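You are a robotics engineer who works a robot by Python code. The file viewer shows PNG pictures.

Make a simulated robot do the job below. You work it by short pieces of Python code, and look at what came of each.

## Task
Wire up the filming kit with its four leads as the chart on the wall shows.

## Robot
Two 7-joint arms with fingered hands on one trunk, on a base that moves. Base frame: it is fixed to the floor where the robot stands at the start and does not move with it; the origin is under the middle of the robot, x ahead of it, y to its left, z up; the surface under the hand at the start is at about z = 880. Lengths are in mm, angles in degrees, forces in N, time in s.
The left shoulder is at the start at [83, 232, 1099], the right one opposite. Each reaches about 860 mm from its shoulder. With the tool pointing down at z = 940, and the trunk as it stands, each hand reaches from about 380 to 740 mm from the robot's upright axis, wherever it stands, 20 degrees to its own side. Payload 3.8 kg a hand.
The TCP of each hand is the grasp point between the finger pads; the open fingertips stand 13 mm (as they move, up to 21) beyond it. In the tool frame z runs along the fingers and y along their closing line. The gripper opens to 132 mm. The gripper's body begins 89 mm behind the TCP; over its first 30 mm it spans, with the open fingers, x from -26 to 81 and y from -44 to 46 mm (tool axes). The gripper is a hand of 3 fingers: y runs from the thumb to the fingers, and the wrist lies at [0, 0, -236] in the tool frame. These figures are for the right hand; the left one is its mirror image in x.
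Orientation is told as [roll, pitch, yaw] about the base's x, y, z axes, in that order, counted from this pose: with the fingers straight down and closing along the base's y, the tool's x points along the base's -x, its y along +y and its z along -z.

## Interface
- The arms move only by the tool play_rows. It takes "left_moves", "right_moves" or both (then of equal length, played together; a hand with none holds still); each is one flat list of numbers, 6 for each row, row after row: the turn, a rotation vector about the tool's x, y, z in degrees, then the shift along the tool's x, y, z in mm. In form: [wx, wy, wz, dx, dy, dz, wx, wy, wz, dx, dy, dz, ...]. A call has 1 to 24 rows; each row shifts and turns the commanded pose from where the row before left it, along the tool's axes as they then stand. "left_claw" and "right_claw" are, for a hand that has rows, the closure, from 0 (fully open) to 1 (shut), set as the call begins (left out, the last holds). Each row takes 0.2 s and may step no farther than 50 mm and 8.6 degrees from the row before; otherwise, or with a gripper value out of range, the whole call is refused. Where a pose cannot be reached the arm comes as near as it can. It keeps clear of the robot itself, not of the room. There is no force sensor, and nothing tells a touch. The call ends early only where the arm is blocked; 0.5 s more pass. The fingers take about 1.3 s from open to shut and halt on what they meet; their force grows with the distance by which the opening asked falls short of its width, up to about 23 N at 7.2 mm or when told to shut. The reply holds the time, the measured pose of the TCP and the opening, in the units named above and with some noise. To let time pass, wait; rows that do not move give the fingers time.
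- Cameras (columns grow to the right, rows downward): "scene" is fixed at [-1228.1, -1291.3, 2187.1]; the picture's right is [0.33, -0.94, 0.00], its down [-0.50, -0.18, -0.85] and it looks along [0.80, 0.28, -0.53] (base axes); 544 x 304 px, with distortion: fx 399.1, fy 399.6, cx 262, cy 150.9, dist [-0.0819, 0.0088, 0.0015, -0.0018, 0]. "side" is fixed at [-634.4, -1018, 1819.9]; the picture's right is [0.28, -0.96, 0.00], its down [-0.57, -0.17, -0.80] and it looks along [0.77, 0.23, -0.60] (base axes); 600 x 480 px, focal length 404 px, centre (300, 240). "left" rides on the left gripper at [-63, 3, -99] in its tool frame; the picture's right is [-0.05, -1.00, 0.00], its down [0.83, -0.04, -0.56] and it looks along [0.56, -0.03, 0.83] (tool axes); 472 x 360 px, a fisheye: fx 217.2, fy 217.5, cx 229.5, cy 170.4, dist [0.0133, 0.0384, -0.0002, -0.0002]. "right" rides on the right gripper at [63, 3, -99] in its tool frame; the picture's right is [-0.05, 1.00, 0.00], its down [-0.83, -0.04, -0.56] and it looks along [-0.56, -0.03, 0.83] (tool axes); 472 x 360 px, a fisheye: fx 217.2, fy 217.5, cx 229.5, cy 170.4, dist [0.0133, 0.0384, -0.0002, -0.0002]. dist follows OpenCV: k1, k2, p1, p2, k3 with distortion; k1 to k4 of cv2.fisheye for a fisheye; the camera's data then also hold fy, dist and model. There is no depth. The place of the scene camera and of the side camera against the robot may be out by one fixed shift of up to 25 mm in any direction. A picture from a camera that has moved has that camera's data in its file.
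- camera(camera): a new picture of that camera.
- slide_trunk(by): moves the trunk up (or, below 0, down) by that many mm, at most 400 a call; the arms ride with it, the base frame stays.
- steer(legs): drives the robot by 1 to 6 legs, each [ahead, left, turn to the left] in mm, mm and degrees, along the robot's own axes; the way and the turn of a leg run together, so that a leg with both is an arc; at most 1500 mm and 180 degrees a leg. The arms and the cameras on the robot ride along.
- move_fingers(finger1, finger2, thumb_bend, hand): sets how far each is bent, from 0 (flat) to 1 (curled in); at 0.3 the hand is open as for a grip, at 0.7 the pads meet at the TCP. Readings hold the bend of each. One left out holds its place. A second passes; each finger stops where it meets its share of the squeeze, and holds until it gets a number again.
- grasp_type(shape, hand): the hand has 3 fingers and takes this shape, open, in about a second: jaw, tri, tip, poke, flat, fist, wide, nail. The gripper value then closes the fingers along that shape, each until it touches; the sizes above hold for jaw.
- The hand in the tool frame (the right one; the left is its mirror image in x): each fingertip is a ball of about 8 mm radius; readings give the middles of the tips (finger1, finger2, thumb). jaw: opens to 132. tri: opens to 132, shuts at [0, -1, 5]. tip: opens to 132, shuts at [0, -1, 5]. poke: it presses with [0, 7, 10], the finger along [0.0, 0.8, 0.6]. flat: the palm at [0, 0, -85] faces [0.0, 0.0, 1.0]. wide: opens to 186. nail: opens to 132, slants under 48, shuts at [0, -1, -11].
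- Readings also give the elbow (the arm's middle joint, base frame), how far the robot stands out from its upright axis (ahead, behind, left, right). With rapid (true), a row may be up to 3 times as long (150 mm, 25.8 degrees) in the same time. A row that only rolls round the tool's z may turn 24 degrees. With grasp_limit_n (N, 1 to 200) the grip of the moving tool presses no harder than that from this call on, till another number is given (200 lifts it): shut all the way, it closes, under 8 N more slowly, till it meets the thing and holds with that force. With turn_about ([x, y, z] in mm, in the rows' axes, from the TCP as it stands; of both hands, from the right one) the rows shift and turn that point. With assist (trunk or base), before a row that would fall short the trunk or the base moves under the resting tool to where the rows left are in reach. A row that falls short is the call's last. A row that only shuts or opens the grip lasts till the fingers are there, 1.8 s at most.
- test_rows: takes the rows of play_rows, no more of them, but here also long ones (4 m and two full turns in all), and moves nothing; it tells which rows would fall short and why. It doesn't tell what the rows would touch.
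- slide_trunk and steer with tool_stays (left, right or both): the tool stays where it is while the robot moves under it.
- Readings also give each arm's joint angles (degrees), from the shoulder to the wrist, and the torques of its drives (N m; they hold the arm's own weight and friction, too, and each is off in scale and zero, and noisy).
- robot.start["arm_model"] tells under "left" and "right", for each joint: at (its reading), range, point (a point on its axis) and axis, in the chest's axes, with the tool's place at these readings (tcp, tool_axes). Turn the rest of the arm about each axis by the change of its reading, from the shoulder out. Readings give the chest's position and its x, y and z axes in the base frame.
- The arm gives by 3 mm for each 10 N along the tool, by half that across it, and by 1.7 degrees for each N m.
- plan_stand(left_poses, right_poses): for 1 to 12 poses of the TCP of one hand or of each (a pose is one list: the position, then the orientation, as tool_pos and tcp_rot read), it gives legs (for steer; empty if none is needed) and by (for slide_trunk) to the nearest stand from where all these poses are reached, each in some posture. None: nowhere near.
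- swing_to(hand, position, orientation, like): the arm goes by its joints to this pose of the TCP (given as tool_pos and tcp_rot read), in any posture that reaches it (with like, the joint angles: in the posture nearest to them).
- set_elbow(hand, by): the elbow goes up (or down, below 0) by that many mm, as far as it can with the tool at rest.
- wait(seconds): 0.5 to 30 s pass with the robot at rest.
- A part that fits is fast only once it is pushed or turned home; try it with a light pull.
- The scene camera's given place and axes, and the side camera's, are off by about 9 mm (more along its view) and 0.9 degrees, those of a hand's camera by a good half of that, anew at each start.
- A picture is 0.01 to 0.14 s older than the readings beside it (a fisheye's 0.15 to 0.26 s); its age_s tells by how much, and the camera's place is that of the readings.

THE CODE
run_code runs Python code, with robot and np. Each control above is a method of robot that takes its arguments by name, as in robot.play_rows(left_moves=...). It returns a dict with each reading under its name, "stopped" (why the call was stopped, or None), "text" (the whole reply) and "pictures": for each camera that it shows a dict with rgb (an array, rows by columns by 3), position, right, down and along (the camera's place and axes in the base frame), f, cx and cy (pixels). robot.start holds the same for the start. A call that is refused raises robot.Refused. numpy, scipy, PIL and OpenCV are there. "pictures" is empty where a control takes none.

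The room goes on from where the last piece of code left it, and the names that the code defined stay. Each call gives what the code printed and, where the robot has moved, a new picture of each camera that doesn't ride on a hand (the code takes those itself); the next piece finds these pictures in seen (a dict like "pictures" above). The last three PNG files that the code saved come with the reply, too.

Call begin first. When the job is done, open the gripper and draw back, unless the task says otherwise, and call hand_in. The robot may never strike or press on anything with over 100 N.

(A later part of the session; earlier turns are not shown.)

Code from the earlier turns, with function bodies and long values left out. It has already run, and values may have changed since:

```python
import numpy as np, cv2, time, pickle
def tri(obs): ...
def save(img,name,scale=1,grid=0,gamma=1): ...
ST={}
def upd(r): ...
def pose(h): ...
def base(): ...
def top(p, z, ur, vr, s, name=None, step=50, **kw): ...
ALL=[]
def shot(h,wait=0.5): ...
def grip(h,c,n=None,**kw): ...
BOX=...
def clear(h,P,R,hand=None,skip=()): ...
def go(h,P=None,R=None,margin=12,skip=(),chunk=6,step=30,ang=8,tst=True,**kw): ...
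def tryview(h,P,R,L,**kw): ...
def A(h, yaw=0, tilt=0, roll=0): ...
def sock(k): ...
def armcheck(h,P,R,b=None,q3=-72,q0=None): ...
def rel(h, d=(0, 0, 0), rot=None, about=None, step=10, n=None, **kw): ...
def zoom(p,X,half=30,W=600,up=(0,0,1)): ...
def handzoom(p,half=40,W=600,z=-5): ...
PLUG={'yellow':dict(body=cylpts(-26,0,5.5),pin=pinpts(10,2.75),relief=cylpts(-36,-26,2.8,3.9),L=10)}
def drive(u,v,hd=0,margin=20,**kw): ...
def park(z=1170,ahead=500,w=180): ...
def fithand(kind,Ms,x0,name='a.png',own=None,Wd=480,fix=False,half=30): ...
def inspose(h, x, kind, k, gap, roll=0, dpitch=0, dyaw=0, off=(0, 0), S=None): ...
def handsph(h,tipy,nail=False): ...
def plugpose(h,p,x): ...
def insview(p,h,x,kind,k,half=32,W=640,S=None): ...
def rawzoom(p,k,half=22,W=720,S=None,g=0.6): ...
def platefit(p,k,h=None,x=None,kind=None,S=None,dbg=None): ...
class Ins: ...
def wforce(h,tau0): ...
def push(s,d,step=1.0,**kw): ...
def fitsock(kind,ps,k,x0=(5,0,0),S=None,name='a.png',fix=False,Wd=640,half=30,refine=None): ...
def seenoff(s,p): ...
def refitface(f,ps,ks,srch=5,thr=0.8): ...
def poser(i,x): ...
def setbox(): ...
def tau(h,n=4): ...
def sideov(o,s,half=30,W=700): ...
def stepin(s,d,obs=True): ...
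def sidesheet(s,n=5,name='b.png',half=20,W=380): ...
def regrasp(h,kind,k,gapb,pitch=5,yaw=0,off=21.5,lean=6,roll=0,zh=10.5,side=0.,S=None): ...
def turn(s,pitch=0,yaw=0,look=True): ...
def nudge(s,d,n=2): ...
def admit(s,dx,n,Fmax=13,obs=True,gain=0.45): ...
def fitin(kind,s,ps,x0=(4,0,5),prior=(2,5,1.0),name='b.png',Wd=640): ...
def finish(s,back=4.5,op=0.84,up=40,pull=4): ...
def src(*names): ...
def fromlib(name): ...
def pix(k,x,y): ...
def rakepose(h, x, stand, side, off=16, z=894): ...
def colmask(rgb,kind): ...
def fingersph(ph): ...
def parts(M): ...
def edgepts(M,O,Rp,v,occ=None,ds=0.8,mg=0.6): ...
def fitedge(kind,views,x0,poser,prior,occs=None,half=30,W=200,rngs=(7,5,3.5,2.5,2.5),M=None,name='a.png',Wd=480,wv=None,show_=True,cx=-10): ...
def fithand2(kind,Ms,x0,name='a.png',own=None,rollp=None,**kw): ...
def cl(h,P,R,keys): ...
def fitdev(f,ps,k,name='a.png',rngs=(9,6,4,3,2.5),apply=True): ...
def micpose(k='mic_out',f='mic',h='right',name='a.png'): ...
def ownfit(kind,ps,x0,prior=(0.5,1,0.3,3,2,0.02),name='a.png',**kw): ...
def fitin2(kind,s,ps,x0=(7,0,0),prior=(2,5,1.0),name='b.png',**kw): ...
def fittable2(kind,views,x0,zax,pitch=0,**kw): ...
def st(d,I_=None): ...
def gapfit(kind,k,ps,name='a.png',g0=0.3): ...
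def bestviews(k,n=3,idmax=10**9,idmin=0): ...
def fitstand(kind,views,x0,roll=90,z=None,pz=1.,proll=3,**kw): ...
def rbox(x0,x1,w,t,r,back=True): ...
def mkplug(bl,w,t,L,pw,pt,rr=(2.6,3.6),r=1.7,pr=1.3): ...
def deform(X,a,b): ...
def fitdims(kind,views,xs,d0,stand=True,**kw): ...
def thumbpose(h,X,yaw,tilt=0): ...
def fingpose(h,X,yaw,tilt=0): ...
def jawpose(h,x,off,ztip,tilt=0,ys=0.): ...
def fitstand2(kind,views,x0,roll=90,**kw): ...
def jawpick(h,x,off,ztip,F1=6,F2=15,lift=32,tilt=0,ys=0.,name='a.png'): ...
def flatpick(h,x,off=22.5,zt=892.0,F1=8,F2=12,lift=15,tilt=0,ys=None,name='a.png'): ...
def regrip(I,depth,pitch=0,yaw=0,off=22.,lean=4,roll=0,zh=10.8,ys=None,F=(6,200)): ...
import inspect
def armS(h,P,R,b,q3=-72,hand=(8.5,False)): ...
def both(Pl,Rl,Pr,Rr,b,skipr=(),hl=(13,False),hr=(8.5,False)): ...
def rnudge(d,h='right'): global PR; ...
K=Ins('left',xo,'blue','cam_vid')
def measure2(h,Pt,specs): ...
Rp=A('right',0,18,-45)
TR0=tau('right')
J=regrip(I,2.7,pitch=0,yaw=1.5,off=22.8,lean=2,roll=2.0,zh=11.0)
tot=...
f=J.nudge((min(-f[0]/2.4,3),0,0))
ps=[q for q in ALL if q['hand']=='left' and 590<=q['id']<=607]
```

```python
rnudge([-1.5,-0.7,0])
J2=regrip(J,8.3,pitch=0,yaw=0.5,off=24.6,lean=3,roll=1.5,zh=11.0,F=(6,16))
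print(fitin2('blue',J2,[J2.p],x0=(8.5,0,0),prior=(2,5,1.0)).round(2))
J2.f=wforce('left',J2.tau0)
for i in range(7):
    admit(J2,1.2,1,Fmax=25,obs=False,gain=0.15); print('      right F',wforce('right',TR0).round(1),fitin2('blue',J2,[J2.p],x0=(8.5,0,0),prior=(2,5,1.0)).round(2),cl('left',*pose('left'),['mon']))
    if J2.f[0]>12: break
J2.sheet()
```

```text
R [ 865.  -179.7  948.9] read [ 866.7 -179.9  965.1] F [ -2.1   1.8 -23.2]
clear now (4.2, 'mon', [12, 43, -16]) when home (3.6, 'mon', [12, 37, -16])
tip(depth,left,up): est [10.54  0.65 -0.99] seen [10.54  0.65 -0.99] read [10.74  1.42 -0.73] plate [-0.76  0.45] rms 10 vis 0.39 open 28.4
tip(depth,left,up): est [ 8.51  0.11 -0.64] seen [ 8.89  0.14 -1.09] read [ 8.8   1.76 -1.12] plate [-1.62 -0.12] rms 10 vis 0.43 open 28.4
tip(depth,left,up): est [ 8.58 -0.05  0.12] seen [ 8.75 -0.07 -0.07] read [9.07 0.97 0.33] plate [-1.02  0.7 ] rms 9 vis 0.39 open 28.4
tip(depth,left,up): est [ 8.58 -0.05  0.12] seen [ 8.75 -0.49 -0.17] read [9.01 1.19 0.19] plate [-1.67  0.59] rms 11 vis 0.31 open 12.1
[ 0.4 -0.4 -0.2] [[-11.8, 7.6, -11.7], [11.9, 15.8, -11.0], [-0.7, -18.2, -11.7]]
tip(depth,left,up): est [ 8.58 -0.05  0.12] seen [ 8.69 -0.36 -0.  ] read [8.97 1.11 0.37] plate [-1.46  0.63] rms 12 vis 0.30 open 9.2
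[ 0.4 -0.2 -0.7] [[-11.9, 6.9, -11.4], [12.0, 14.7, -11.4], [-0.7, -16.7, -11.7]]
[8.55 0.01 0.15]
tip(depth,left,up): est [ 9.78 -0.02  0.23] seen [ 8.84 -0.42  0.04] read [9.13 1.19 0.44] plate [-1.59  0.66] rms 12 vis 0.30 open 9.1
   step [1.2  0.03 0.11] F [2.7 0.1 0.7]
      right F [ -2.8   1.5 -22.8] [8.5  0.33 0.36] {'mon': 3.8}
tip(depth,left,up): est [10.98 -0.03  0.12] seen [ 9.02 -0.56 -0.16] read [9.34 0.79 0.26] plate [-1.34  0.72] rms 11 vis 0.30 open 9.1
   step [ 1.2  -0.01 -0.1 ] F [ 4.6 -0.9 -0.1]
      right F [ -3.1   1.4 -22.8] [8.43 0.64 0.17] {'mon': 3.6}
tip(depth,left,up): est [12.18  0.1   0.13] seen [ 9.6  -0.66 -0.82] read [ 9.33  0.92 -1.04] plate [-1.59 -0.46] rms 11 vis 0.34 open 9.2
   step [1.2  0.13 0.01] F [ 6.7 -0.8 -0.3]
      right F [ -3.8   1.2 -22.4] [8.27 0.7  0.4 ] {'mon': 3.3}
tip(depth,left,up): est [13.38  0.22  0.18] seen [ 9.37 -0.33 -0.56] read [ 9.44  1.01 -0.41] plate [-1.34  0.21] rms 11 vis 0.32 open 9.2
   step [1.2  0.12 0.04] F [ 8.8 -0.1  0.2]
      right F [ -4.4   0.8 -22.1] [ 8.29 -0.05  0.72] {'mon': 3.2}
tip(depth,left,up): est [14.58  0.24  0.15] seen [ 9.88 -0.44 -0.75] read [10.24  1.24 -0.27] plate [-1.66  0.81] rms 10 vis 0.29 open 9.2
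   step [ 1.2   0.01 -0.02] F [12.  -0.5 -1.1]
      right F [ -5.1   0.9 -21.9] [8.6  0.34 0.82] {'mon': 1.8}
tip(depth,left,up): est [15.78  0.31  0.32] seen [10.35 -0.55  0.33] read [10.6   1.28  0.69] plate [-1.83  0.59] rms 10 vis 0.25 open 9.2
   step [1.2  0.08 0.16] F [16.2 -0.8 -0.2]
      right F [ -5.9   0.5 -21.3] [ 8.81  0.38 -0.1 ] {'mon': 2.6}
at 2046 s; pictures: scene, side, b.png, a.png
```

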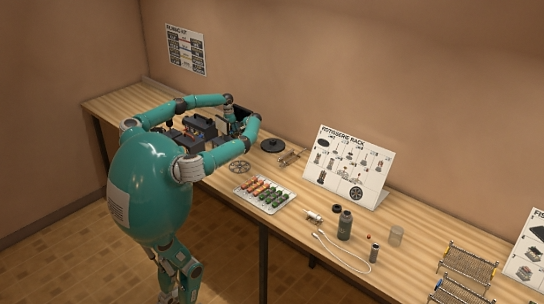

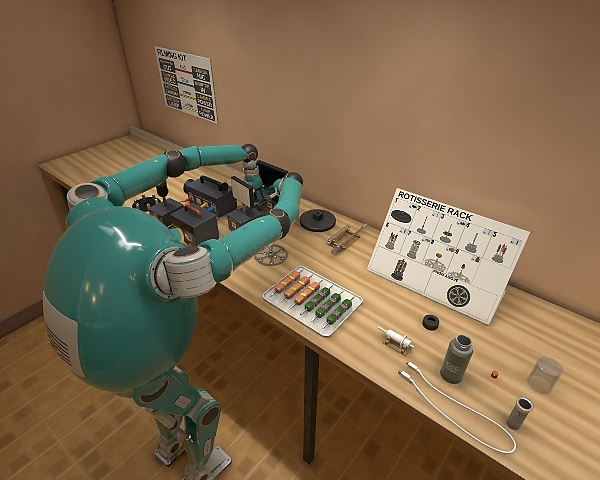

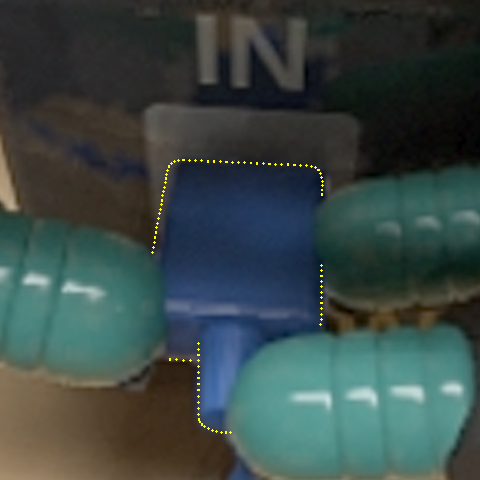

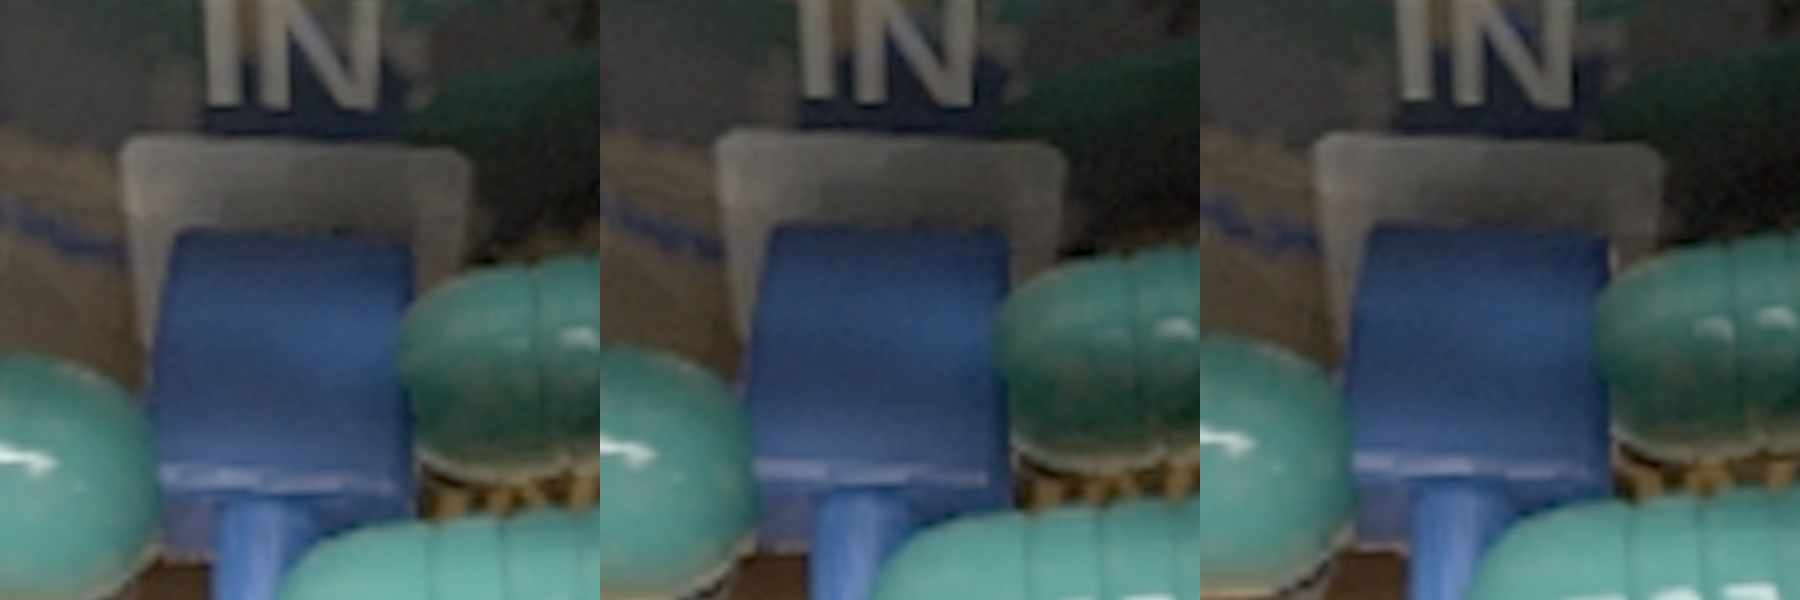

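```python
st((-3.5,0,0),J2); f=J2.nudge((-2.8,0,0)); print(f.round(1))
if f[0]>2: f=J2.nudge((-f[0]/2.4,0,0)); print(f.round(1))
grip('left',0.78); P,R=pose('left'); rel('left',[0,0,40],step=5); a=shot('left')
rnudge([1.5,1,6]); rnudge([0,0,6]); rnudge([0,0,8]); rnudge([-3,-3,10])
BOX['bplug2']=(813.,849.,-113.,-92.,919.5,930.5,0.)
print(go('left',[815,-70,1060],R,margin=5,step=15)); print(go('left',[720,-20,1130],A('left',0,0),margin=10))
print(go('right',[830,-260,1020],Rp,margin=4))
grip('right',0.3)
S1=[]
for P,R in [([835,-215,990],A('right',75,15)),([835,-190,985],A('right',85,0))]:
    print(clear('right',P,R),armcheck('right',P,R))
```

```text
tip(depth,left,up): est [12.28  0.31  0.32] seen [ 9.8  -0.37  0.2 ] read [9.76 0.8  0.21] plate [-1.17 -0.01] rms 10 vis 0.30 open 9.4
   step (-3.5, 0, 0) F [ 6.7  0.8 -0.6]
[-0.7  0.7 -1.5]
   R [ 866.5 -178.7  954.9] read [ 868.1 -179.2  966.1] F [  2.7   3.9 -15.4]
   R [ 866.5 -178.7  960.9] read [ 866.5 -179.   968.1] F [ 1.3  2.6 -8.1]
   R [ 866.5 -178.7  968.9] read [ 865.3 -178.7  969.3] F [ 0.1 -0.2 -0.3]
   R [ 863.5 -181.7  978.9] read [ 863.  -182.3  979.5] F [-0.1 -0.6  0.5]
(13.3, 'mon', [12, 23, -12])
move off by [-0.9 -2.8 -2.8] 0.5
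(29.0, 'panel', [-12, 44, -16])
move off by [-2.2  2.1  0.5] 0.2
(10.5, 'mon', [12, 0, 4])
(4.7, 'scr', [0, -54, 4]) ([109, 6, -75, 11, 104, -80, -138], np.float64(22.6), [514.0, -393.0, 1200.0], 96, 'panel')
(-9.7, 'scr', [0, -59, -45]) ([111, 1, -75, 11, 93, -85, -142], np.float64(60.4), [500.0, -362.0, 1201.0], 71, 'panel')
at 2071 s; pictures: scene, side
```

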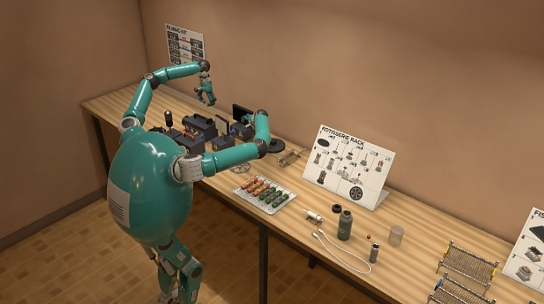

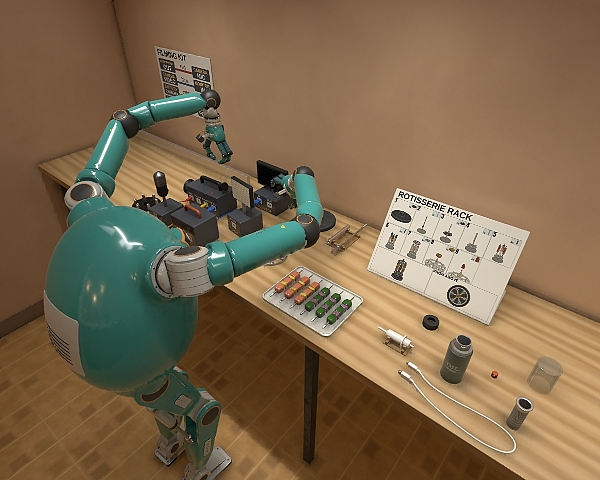

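```python
go('right',[700,-430,1080],A('right',10,10,-15))
grip('left',0.9)
S1=[]
for P,R in [([760,-30,1130],A('left',-70,0)),([800,-70,1110],A('left',-130,0)),([803,-85,1000],A('left',-135,0)),([803,-88,958],A('left',-135,0))]:
    print(clear('left',P,R),armcheck('left',P,R,q3=-85))
    tryview('left',P,R,S1,margin=5)
S0=sock('mon_in')[0]
save(np.hstack([zoom(p,S0+[-8,0,0],28,700,up=(1,0,0))['rgb'] for p in S1[-2:]]),'a.png',gamma=0.6)
```

```text
move off by [ 2.6 -3.4 -0.6] 0.2
(61.5, 'panel', [12, 35, -16]) ([117, 53, -85, 54, 108, -101, -133], np.float64(0.0), [489.0, 78.0, 1300.0], 142, 'michead')
701 (54.0, 'panel', [12, 35, -16]) [ 734.   25. 1222.] [117, 54, -84, 55, 108, -101, -133] [ 487.   81. 1297.]
(61.5, 'panel', [12, 36, -16]) ([116, 38, -85, 34, 105, -101, -200], np.float64(0.0), [518.0, 4.0, 1280.0], 143, 'michead')
skip left hand would fall short: row 1 (row 1: joint 7 at its end (1 is at the shoulder); short by 24.0 mm and 23.0 degrees; 
(15.5, 'camh', [-12, 55, -45]) ([107, 40, -85, 45, 103, -90, -197], np.float64(0.0), [526.0, 27.0, 1229.0], 88, 'michead')
skip left hand would fall short: row 1 (row 1: joint 7 at its end (1 is at the shoulder); short by 53.0 mm and 23.0 degrees; 
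(11.5, 'camh', [-12, 55, -45]) ([103, 39, -85, 47, 102, -86, -196], np.float64(0.0), [528.0, 29.0, 1207.0], 61, 'panel')
skip path too near: (-4.0, 'camh', [-12, 55, -45])
at 2078 s; pictures: scene, side, a.png
```

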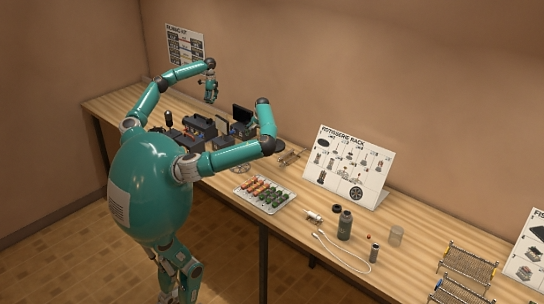

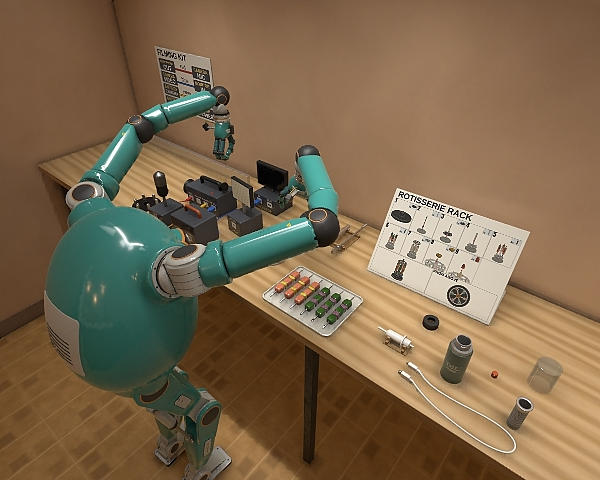

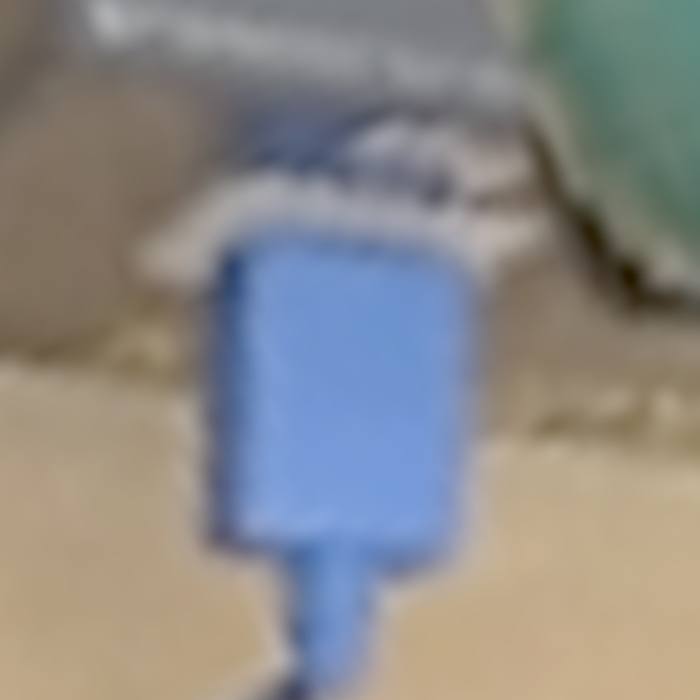

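```python
upd(robot.grasp_type(shape='jaw',hand='left')); grip('left',0.85)
S1=[]
for P,R in [([822,-70,1105],A('left',-98,0)),([824,-85,1010],A('left',-100,0)),([824,-90,975],A('left',-100,0))]:
    print(clear('left',P,R),armcheck('left',P,R,q3=-85))
    tryview('left',P,R,S1,margin=4)
save(np.hstack([zoom(p,S0+[-8,0,0],28,700,up=(1,0,0))['rgb'] for p in S1[-2:]]),'a.png',gamma=0.6)
```

```text
(44.3, 'scr', [0, -32, -12]) ([117, 27, -85, 11, 103, -103, -180], np.float64(6.1), [525.0, -56.0, 1265.0], 161, 'panel')
skip left hand would fall short: row 1 (row 1: joint 7 at its end (1 is at the shoulder); short by 12.0 mm and 4.0 degrees; t
(10.2, 'scr', [0, -48, -41]) ([108, 31, -85, 27, 103, -93, -172], np.float64(0.0), [533.0, -20.0, 1224.0], 97, 'panel')
702 (10.2, 'scr', [0, -48, -41]) [ 830.  -27. 1104.] [107, 31, -79, 26, 97, -95, -172] [ 533.  -23. 1222.]
(6.6, 'mon', [0, -18, 4]) ([105, 31, -85, 30, 102, -90, -170], np.float64(0.0), [535.0, -16.0, 1207.0], 69, 'panel')
703 (6.6, 'mon', [0, -18, 4]) [ 828.  -32. 1069.] [103, 32, -78, 32, 96, -91, -169] [ 533.  -13. 1202.]
at 2086 s; pictures: scene, side, a.png
```

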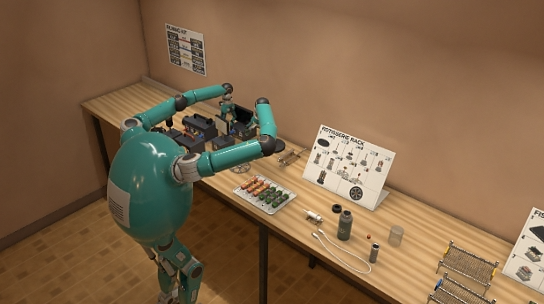

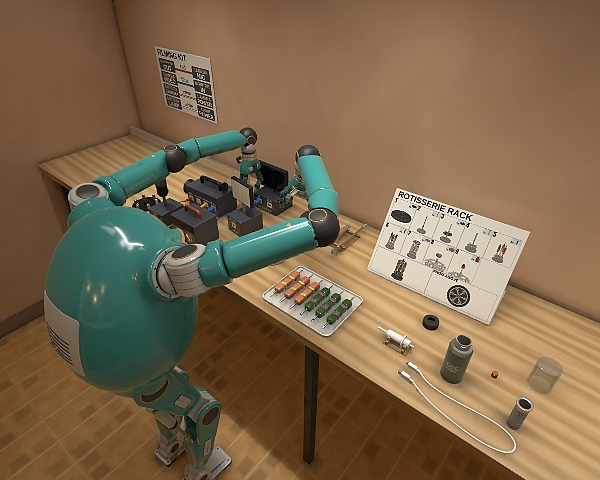

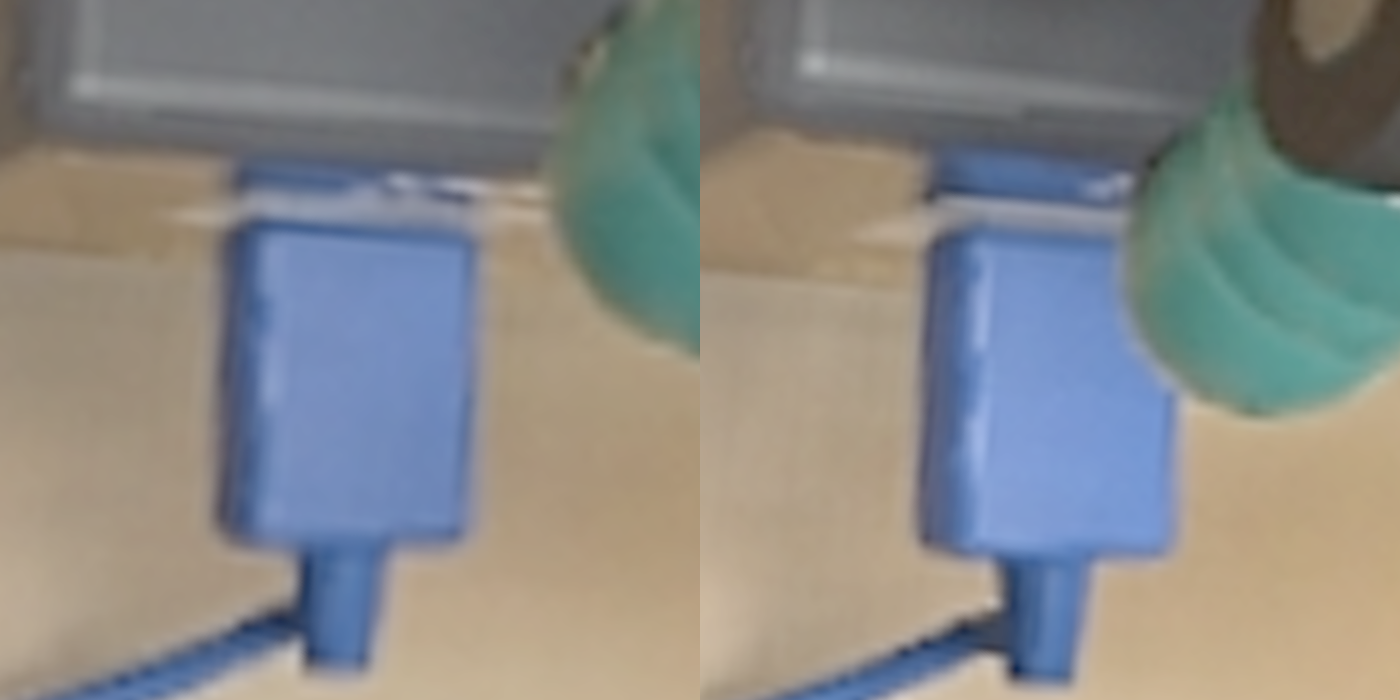

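```python
print(go('left',[815,-80,1050],A('left',-95,0),margin=4)); print(go('left',[740,-30,1135],A('left',-70,0))); print(go('left',[640,-40,1170],A('left',-20,20)))
print(park(z=1170,ahead=470))
print(np.round(ST['left_joint angles']),np.round(ST['right_joint angles']))
drive(70,-330,0); drive(70,-1000,0); print(base())
```

```text
(12.1, 'scr', [0, -49, -41])
(26.7, 'scr', [0, -49, -41])
(57.0, 'panel', [12, 18, 4])
238.6
[112.  74. -66. 108. 103. -90. -48.] [113.  74. -66. 109. 103. -90. -47.]
[   69.48758081 -1007.76116025    -0.2       ]
at 2100 s; pictures: scene, side
```

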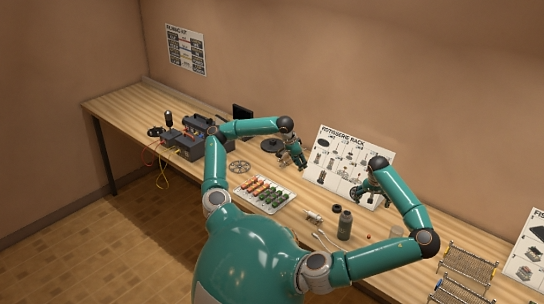

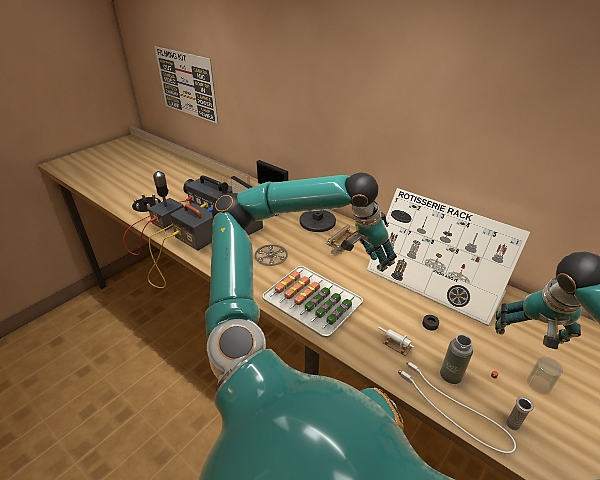

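```python
grip('left',0.0)
go('right',[480,-1330,1170],A('right',20,20))
WV=[]
for P,R in [([500,-980,1060],A('left',0,0)),([480,-985,965],A('left',0,10)),([455,-985,940],A('left',0,35)),([490,-950,965],A('left',-50,15)),([500,-940,985],A('left',-85,10))]:
    print(clear('left',P,R))
    tryview('left',P,R,WV,margin=8)
X=np.array([502,-987,886.])
ims=[zoom(p,X,45,600)['rgb'] for p in WV]
while len(ims)<6: ims.append(ims[0]*0)
save(np.vstack([np.hstack(ims[:3]),np.hstack(ims[3:6])]),'a.png',gamma=1.2)
```

```text
(39.3, 'bottle', [12, 75, 4])
704 (39.3, 'bottle', [12, 75, 4]) [ 441. -987. 1151.] [112, 44, -75, 98, 106, -92, -11] [ 408. -696. 1280.]
(42.9, 'bottle', [12, 75, 4])
705 (30.8, 'bottle', [12, 75, 4]) [ 407. -990. 1047.] [106, 44, -82, 113, 88, -81, 3] [ 417. -690. 1242.]
(41.4, 'table', [-12, 75, 4])
706 (41.4, 'table', [-12, 75, 4]) [ 354. -989.  984.] [107, 37, -93, 133, 56, -89, 34] [ 428. -728. 1234.]
(32.7, 'valve', [0, -75, 4])
707 (32.2, 'valve', [0, -75, 4]) [ 434. -892. 1041.] [109, 57, -91, 120, 90, -62, -54] [ 387. -623. 1275.]
(52.6, 'valve', [0, -75, 4])
708 (35.6, 'valve', [0, -75, 4]) [ 487. -866. 1064.] [108, 57, -87, 110, 104, -68, -102] [ 388. -623. 1270.]
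at 2115 s; pictures: scene, side, a.png
```

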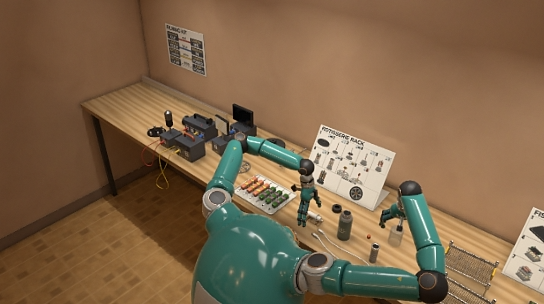

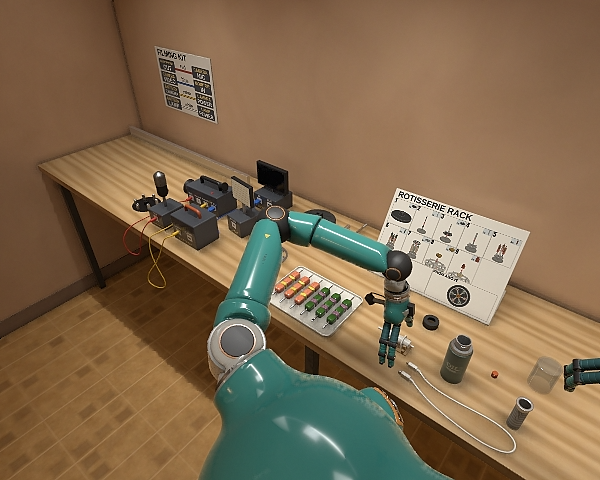

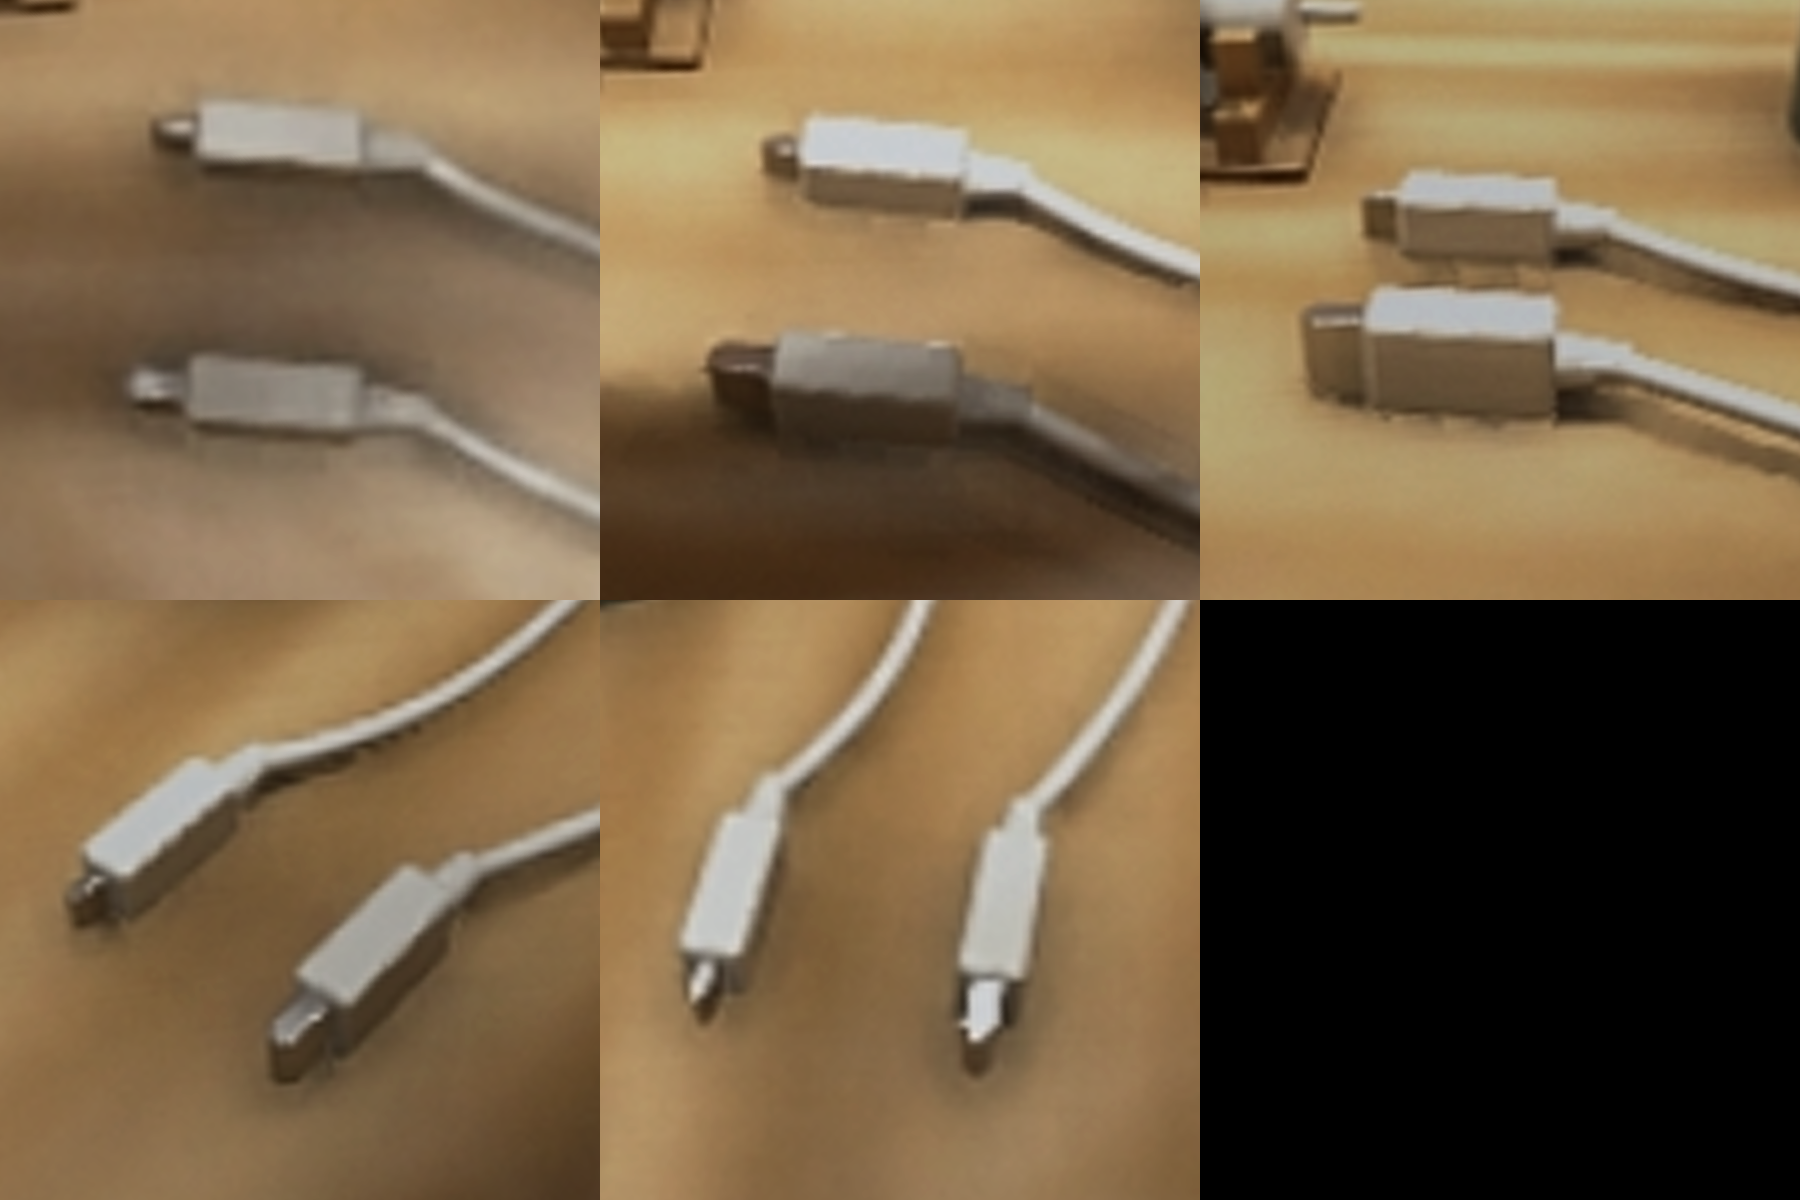

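```python
_colmask=globals().get('_colmask',colmask)
def colmask(*a,**k):
    a=[('white' if (isinstance(z,str) and z in('wa','wc')) else z) for z in a]; return _colmask(*a,**k)
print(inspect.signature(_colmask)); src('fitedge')
PLUG['wa']=mkplug(25,16,9,8.5,12,4.5,rr=(2.3,3.2),r=1.2,pr=1.2); PLUG['wc']=mkplug(25,12,9,6.5,8.3,2.8,rr=(2.3,3.2),r=1.2,pr=1.2)
for nm,pts in [('A top front',[(1,775,350),(3,322,988),(4,993,975)]),('C top front',[(1,805,142),(3,102,868),(4,710,952)])]:
    obs=[]
    for i,cx,cy in pts:
        z=zoom(WV[i],X,45,600); obs.append((z,(cx%600,cy%600)))
    print(nm,tri(obs))
```

```text
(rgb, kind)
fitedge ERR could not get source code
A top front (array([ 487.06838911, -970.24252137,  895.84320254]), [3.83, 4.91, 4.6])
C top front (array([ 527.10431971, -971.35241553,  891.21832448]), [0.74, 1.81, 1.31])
at 2115 s; pictures: none, as the robot has not moved
```

```python
_mk=globals().get('_mk',mkplug)
def mkplug(bl,w,t,L,pw,pt,rr=(2.3,3.2),r=1.2,pr=1.2): return _mk(bl,w,t,L,pw,pt,rr,r,pr)
VV=WV[1:]
xa=fitdims('wa',VV,[[486,-971,90]],(25,16,9,8.5,12,4.5),name='a.png',rngs=(6,4,3,2.5,2.5))
xc=fitdims('wc',VV,[[527,-971,90]],(25,12,9,6.5,8.3,2.8),name='b.png',rngs=(6,4,3,2.5,2.5))
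```

```text
[ 487.08 -969.81   85.63    0.02   -0.13    0.62   -0.21   -0.5     0.41    0.57    0.07   25.84   16.07    9.13    9.07   12.14    4.41]
[ 527.19 -970.46   85.72   -0.05    0.14    0.59   -0.15   -0.31    0.22    0.12    0.3    25.9    12.9     9.4     6.27    8.81    2.95]
at 2115 s; pictures: a.png, b.png
```

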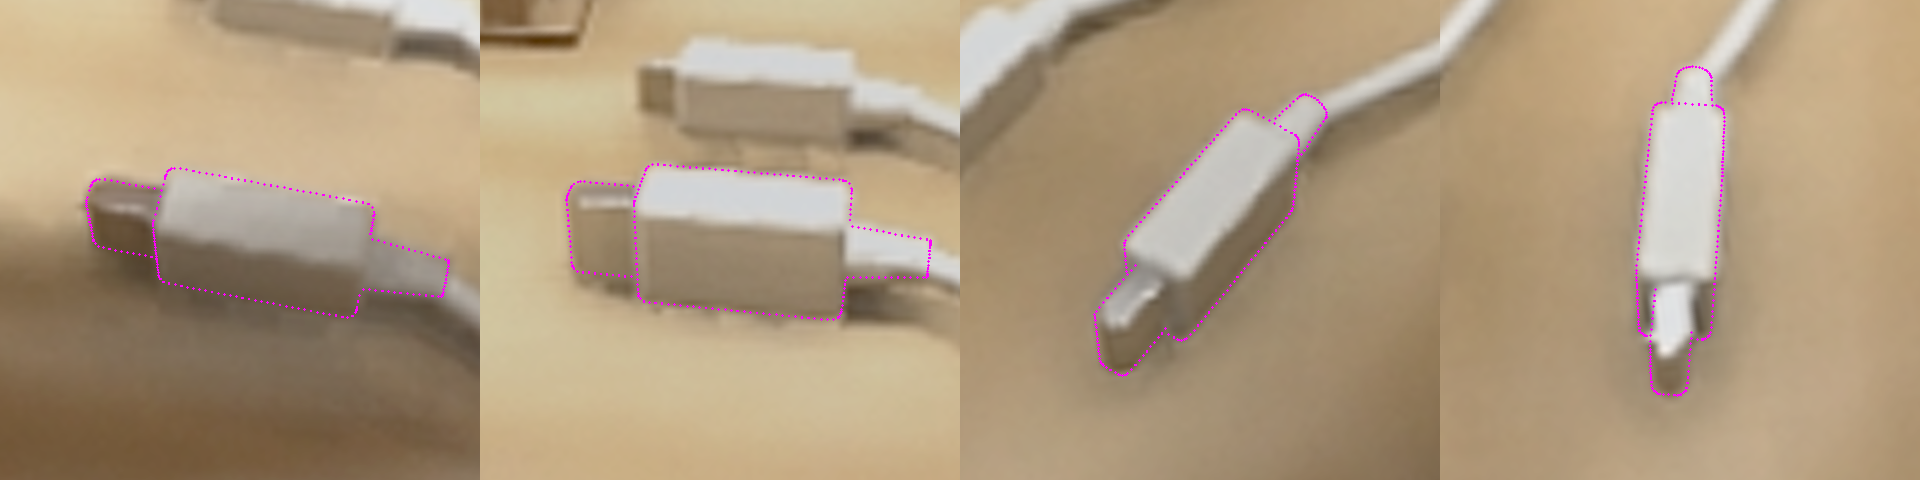

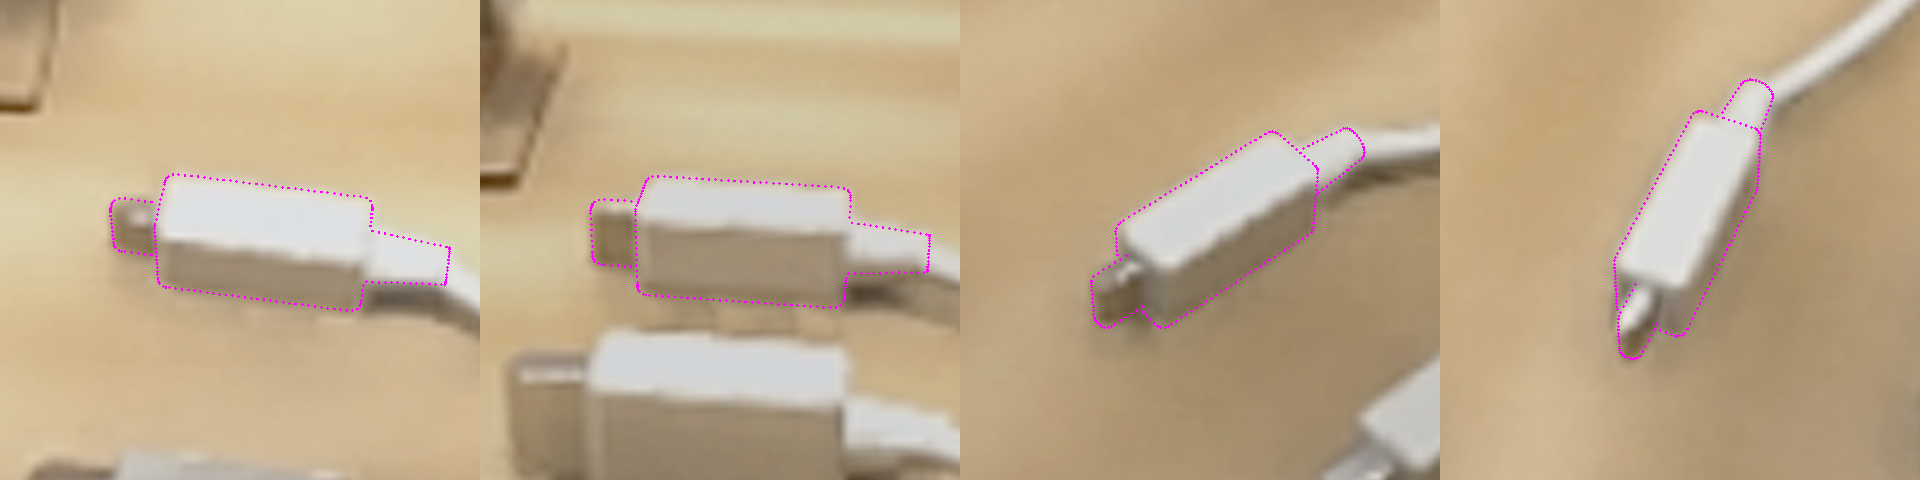

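```python
PLUG['wa']=mkplug(26,16,9,9,12,4.5); PLUG['wc']=mkplug(26,12.6,9.2,6.4,8.5,2.8)
xA=np.array([487.1,-969.8,888,85.6,0,90]); xC=np.array([527.2,-970.5,886.3,85.7,0,90])
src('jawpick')
go('left',[480,-960,1100],A('left',-10,5))
grip('right',0.0)
p=tryview('right',[520,-1160,1130],A('right',0,-15),[])
top(p,882,(400,680),(-1340,-880),2.5,'a.png')
for h,x in (('left',xA),('right',xC)):
    for tilt in (0,-10,-15):
        P,R=jawpose(h,x,19.5,891.3,tilt); print(h,tilt,P.round(1),clear(h,P,R,hand=(19.,False),skip=('table',)),armcheck(h,P,R))
```

```text
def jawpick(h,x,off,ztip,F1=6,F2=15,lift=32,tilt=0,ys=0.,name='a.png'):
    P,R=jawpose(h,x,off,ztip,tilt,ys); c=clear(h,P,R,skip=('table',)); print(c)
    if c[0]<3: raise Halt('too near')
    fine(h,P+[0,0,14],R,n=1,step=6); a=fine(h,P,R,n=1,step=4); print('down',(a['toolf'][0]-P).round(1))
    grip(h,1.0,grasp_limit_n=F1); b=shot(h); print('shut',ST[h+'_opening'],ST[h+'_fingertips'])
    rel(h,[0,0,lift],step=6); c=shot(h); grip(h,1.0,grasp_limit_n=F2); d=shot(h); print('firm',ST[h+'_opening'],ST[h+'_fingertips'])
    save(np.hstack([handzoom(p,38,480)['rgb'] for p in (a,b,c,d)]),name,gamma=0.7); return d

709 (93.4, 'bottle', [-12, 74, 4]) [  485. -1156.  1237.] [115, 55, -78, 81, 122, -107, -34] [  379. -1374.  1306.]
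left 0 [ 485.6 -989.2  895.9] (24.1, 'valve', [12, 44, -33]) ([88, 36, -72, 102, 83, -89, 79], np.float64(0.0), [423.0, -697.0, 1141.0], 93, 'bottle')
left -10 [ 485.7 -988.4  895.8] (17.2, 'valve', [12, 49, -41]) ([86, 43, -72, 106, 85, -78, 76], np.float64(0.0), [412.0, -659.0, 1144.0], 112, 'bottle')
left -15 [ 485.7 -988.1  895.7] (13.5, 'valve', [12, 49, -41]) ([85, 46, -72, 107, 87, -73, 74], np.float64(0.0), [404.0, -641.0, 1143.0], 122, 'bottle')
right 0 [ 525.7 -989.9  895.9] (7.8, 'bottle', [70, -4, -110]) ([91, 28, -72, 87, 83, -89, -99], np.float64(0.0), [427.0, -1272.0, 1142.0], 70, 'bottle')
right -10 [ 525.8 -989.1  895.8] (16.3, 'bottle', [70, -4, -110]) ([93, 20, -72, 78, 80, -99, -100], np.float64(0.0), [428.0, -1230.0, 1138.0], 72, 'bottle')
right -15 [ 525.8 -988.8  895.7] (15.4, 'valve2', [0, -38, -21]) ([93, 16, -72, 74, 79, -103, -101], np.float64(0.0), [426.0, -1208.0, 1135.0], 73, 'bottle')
at 2121 s; pictures: scene, side, a.png
```

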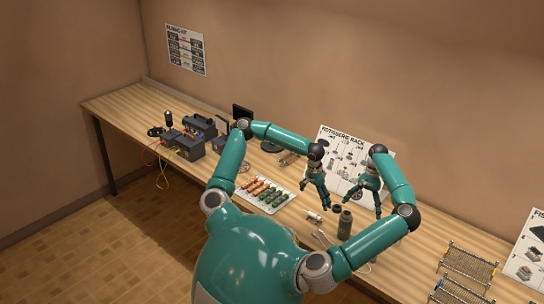

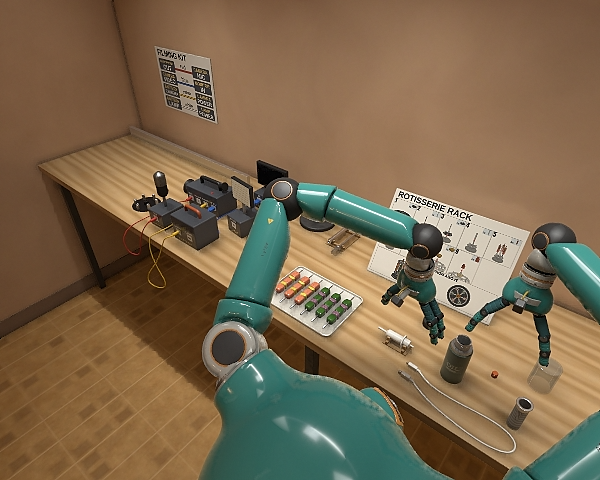

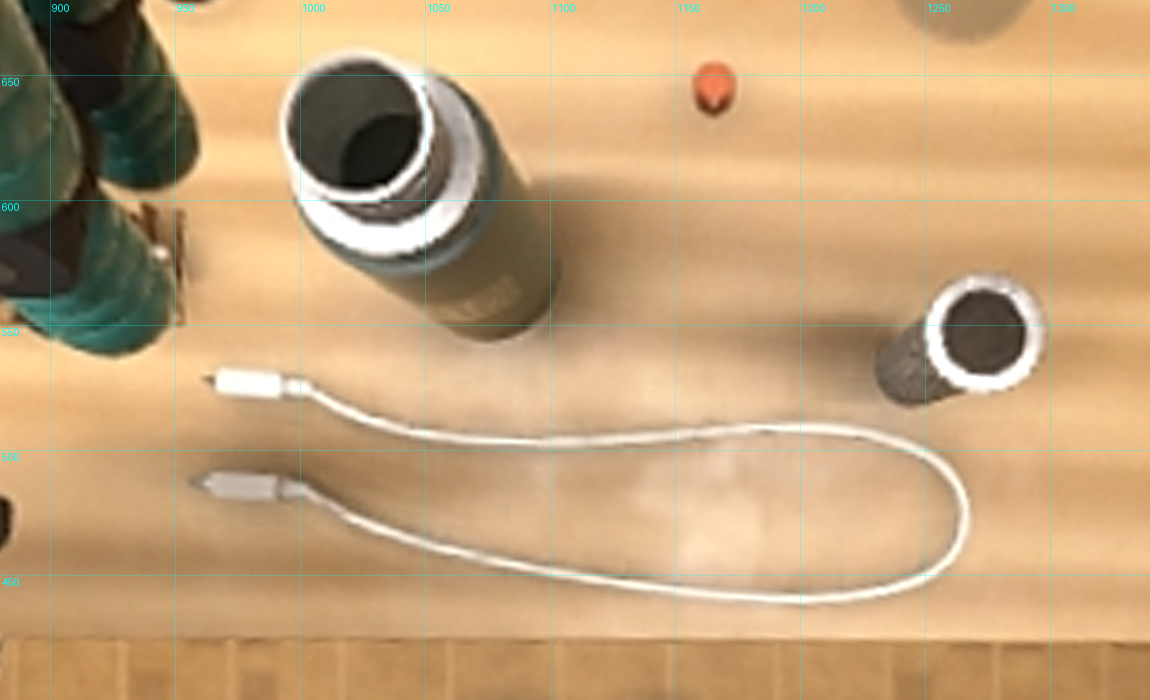

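```python
go('right',[470,-1300,1150],A('right',20,5))
grip('left',0.82)
P,R=jawpose('left',xA,19.5,891.3,0)
print(go('left',[470,-960,1090],A('left',45,0))); print(go('left',[478,-985,1060],R)); print(go('left',P+[0,0,60],R)); p1=shot('left'); print(go('left',P+[0,0,25],R)); p2=shot('left')
xA2=fitstand2('wa',[p1,p2],xA[[0,1,3]],roll=90,name='a.png'); print(ST['left_opening'],np.round(ST['left_joint angles']))
```

```text
(111.3, 'bottle', [12, 24, 0])
(74.5, 'bottle', [-12, 30, -7])
move off by [2.  2.6 2.1] 0.5
(39.3, 'bottle', [-12, 49, -41])
(28.4, 'table', [12, 20, 4])
wa [ 486.79 -965.67  888.     86.13    0.96   90.01]
23.3 [ 126.   37. -113.  104.  114.  -55.   74.]
at 2132 s; pictures: scene, side, a.png
```

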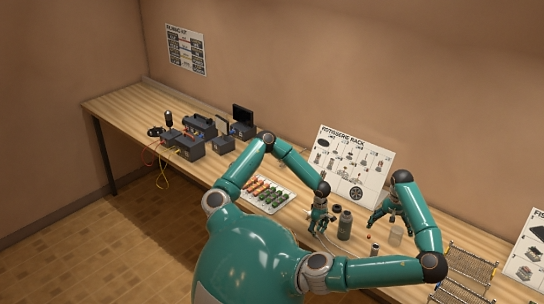

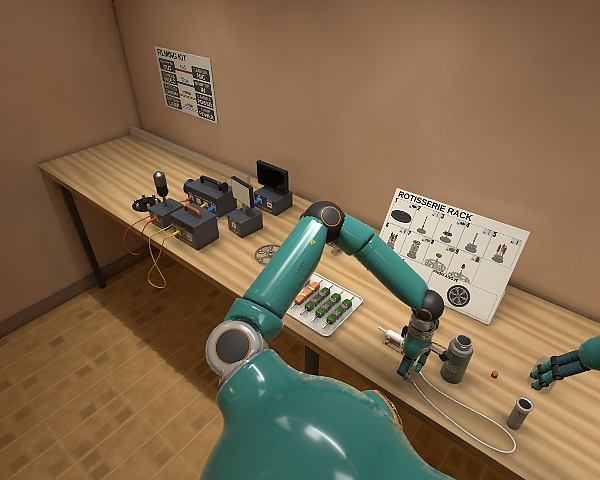

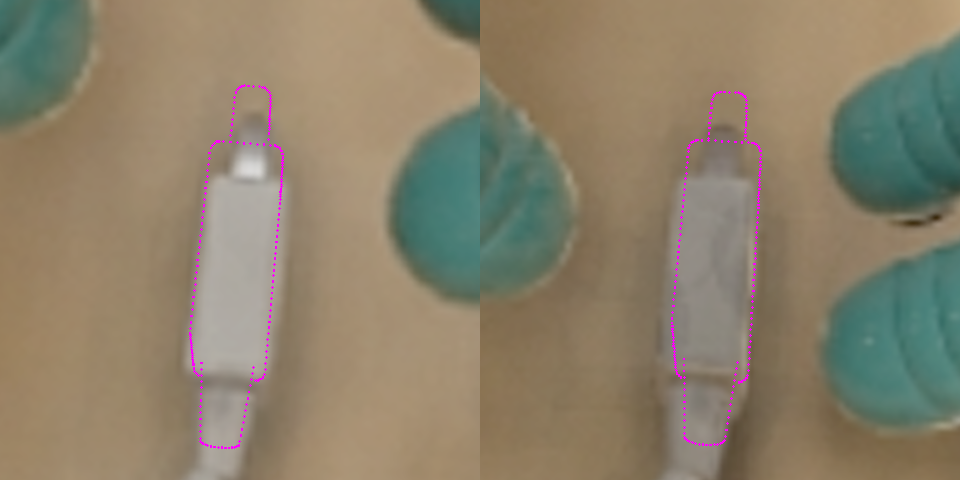

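```python
xA2=fitstand('wa',[p1,p2],xA[[0,1,3]],90,pz=0.1,proll=0.1,rngs=(5,4,3,2.5),name='b.png')
assert np.hypot(*(xA2[:2]-xA[:2]))<2.5
d=jawpick('left',xA2,19.5,891.3,lift=30)
```

```text
wa [ 486.4  -970.65  887.98   86.46   -1.54   90.  ]
(24.3, 'valve', [12, 45, -33])
down [ 0.8 -1.   0. ]
shut 3.8 [[-12.0, 10.6, 5.6], [12.4, 11.0, 5.5], [0.3, -11.1, 4.0]]
firm 2.7 [[-12.0, 10.6, 5.6], [12.4, 11.0, 5.5], [-0.1, -9.7, 3.8]]
at 2141 s; pictures: scene, side, b.png, a.png
```

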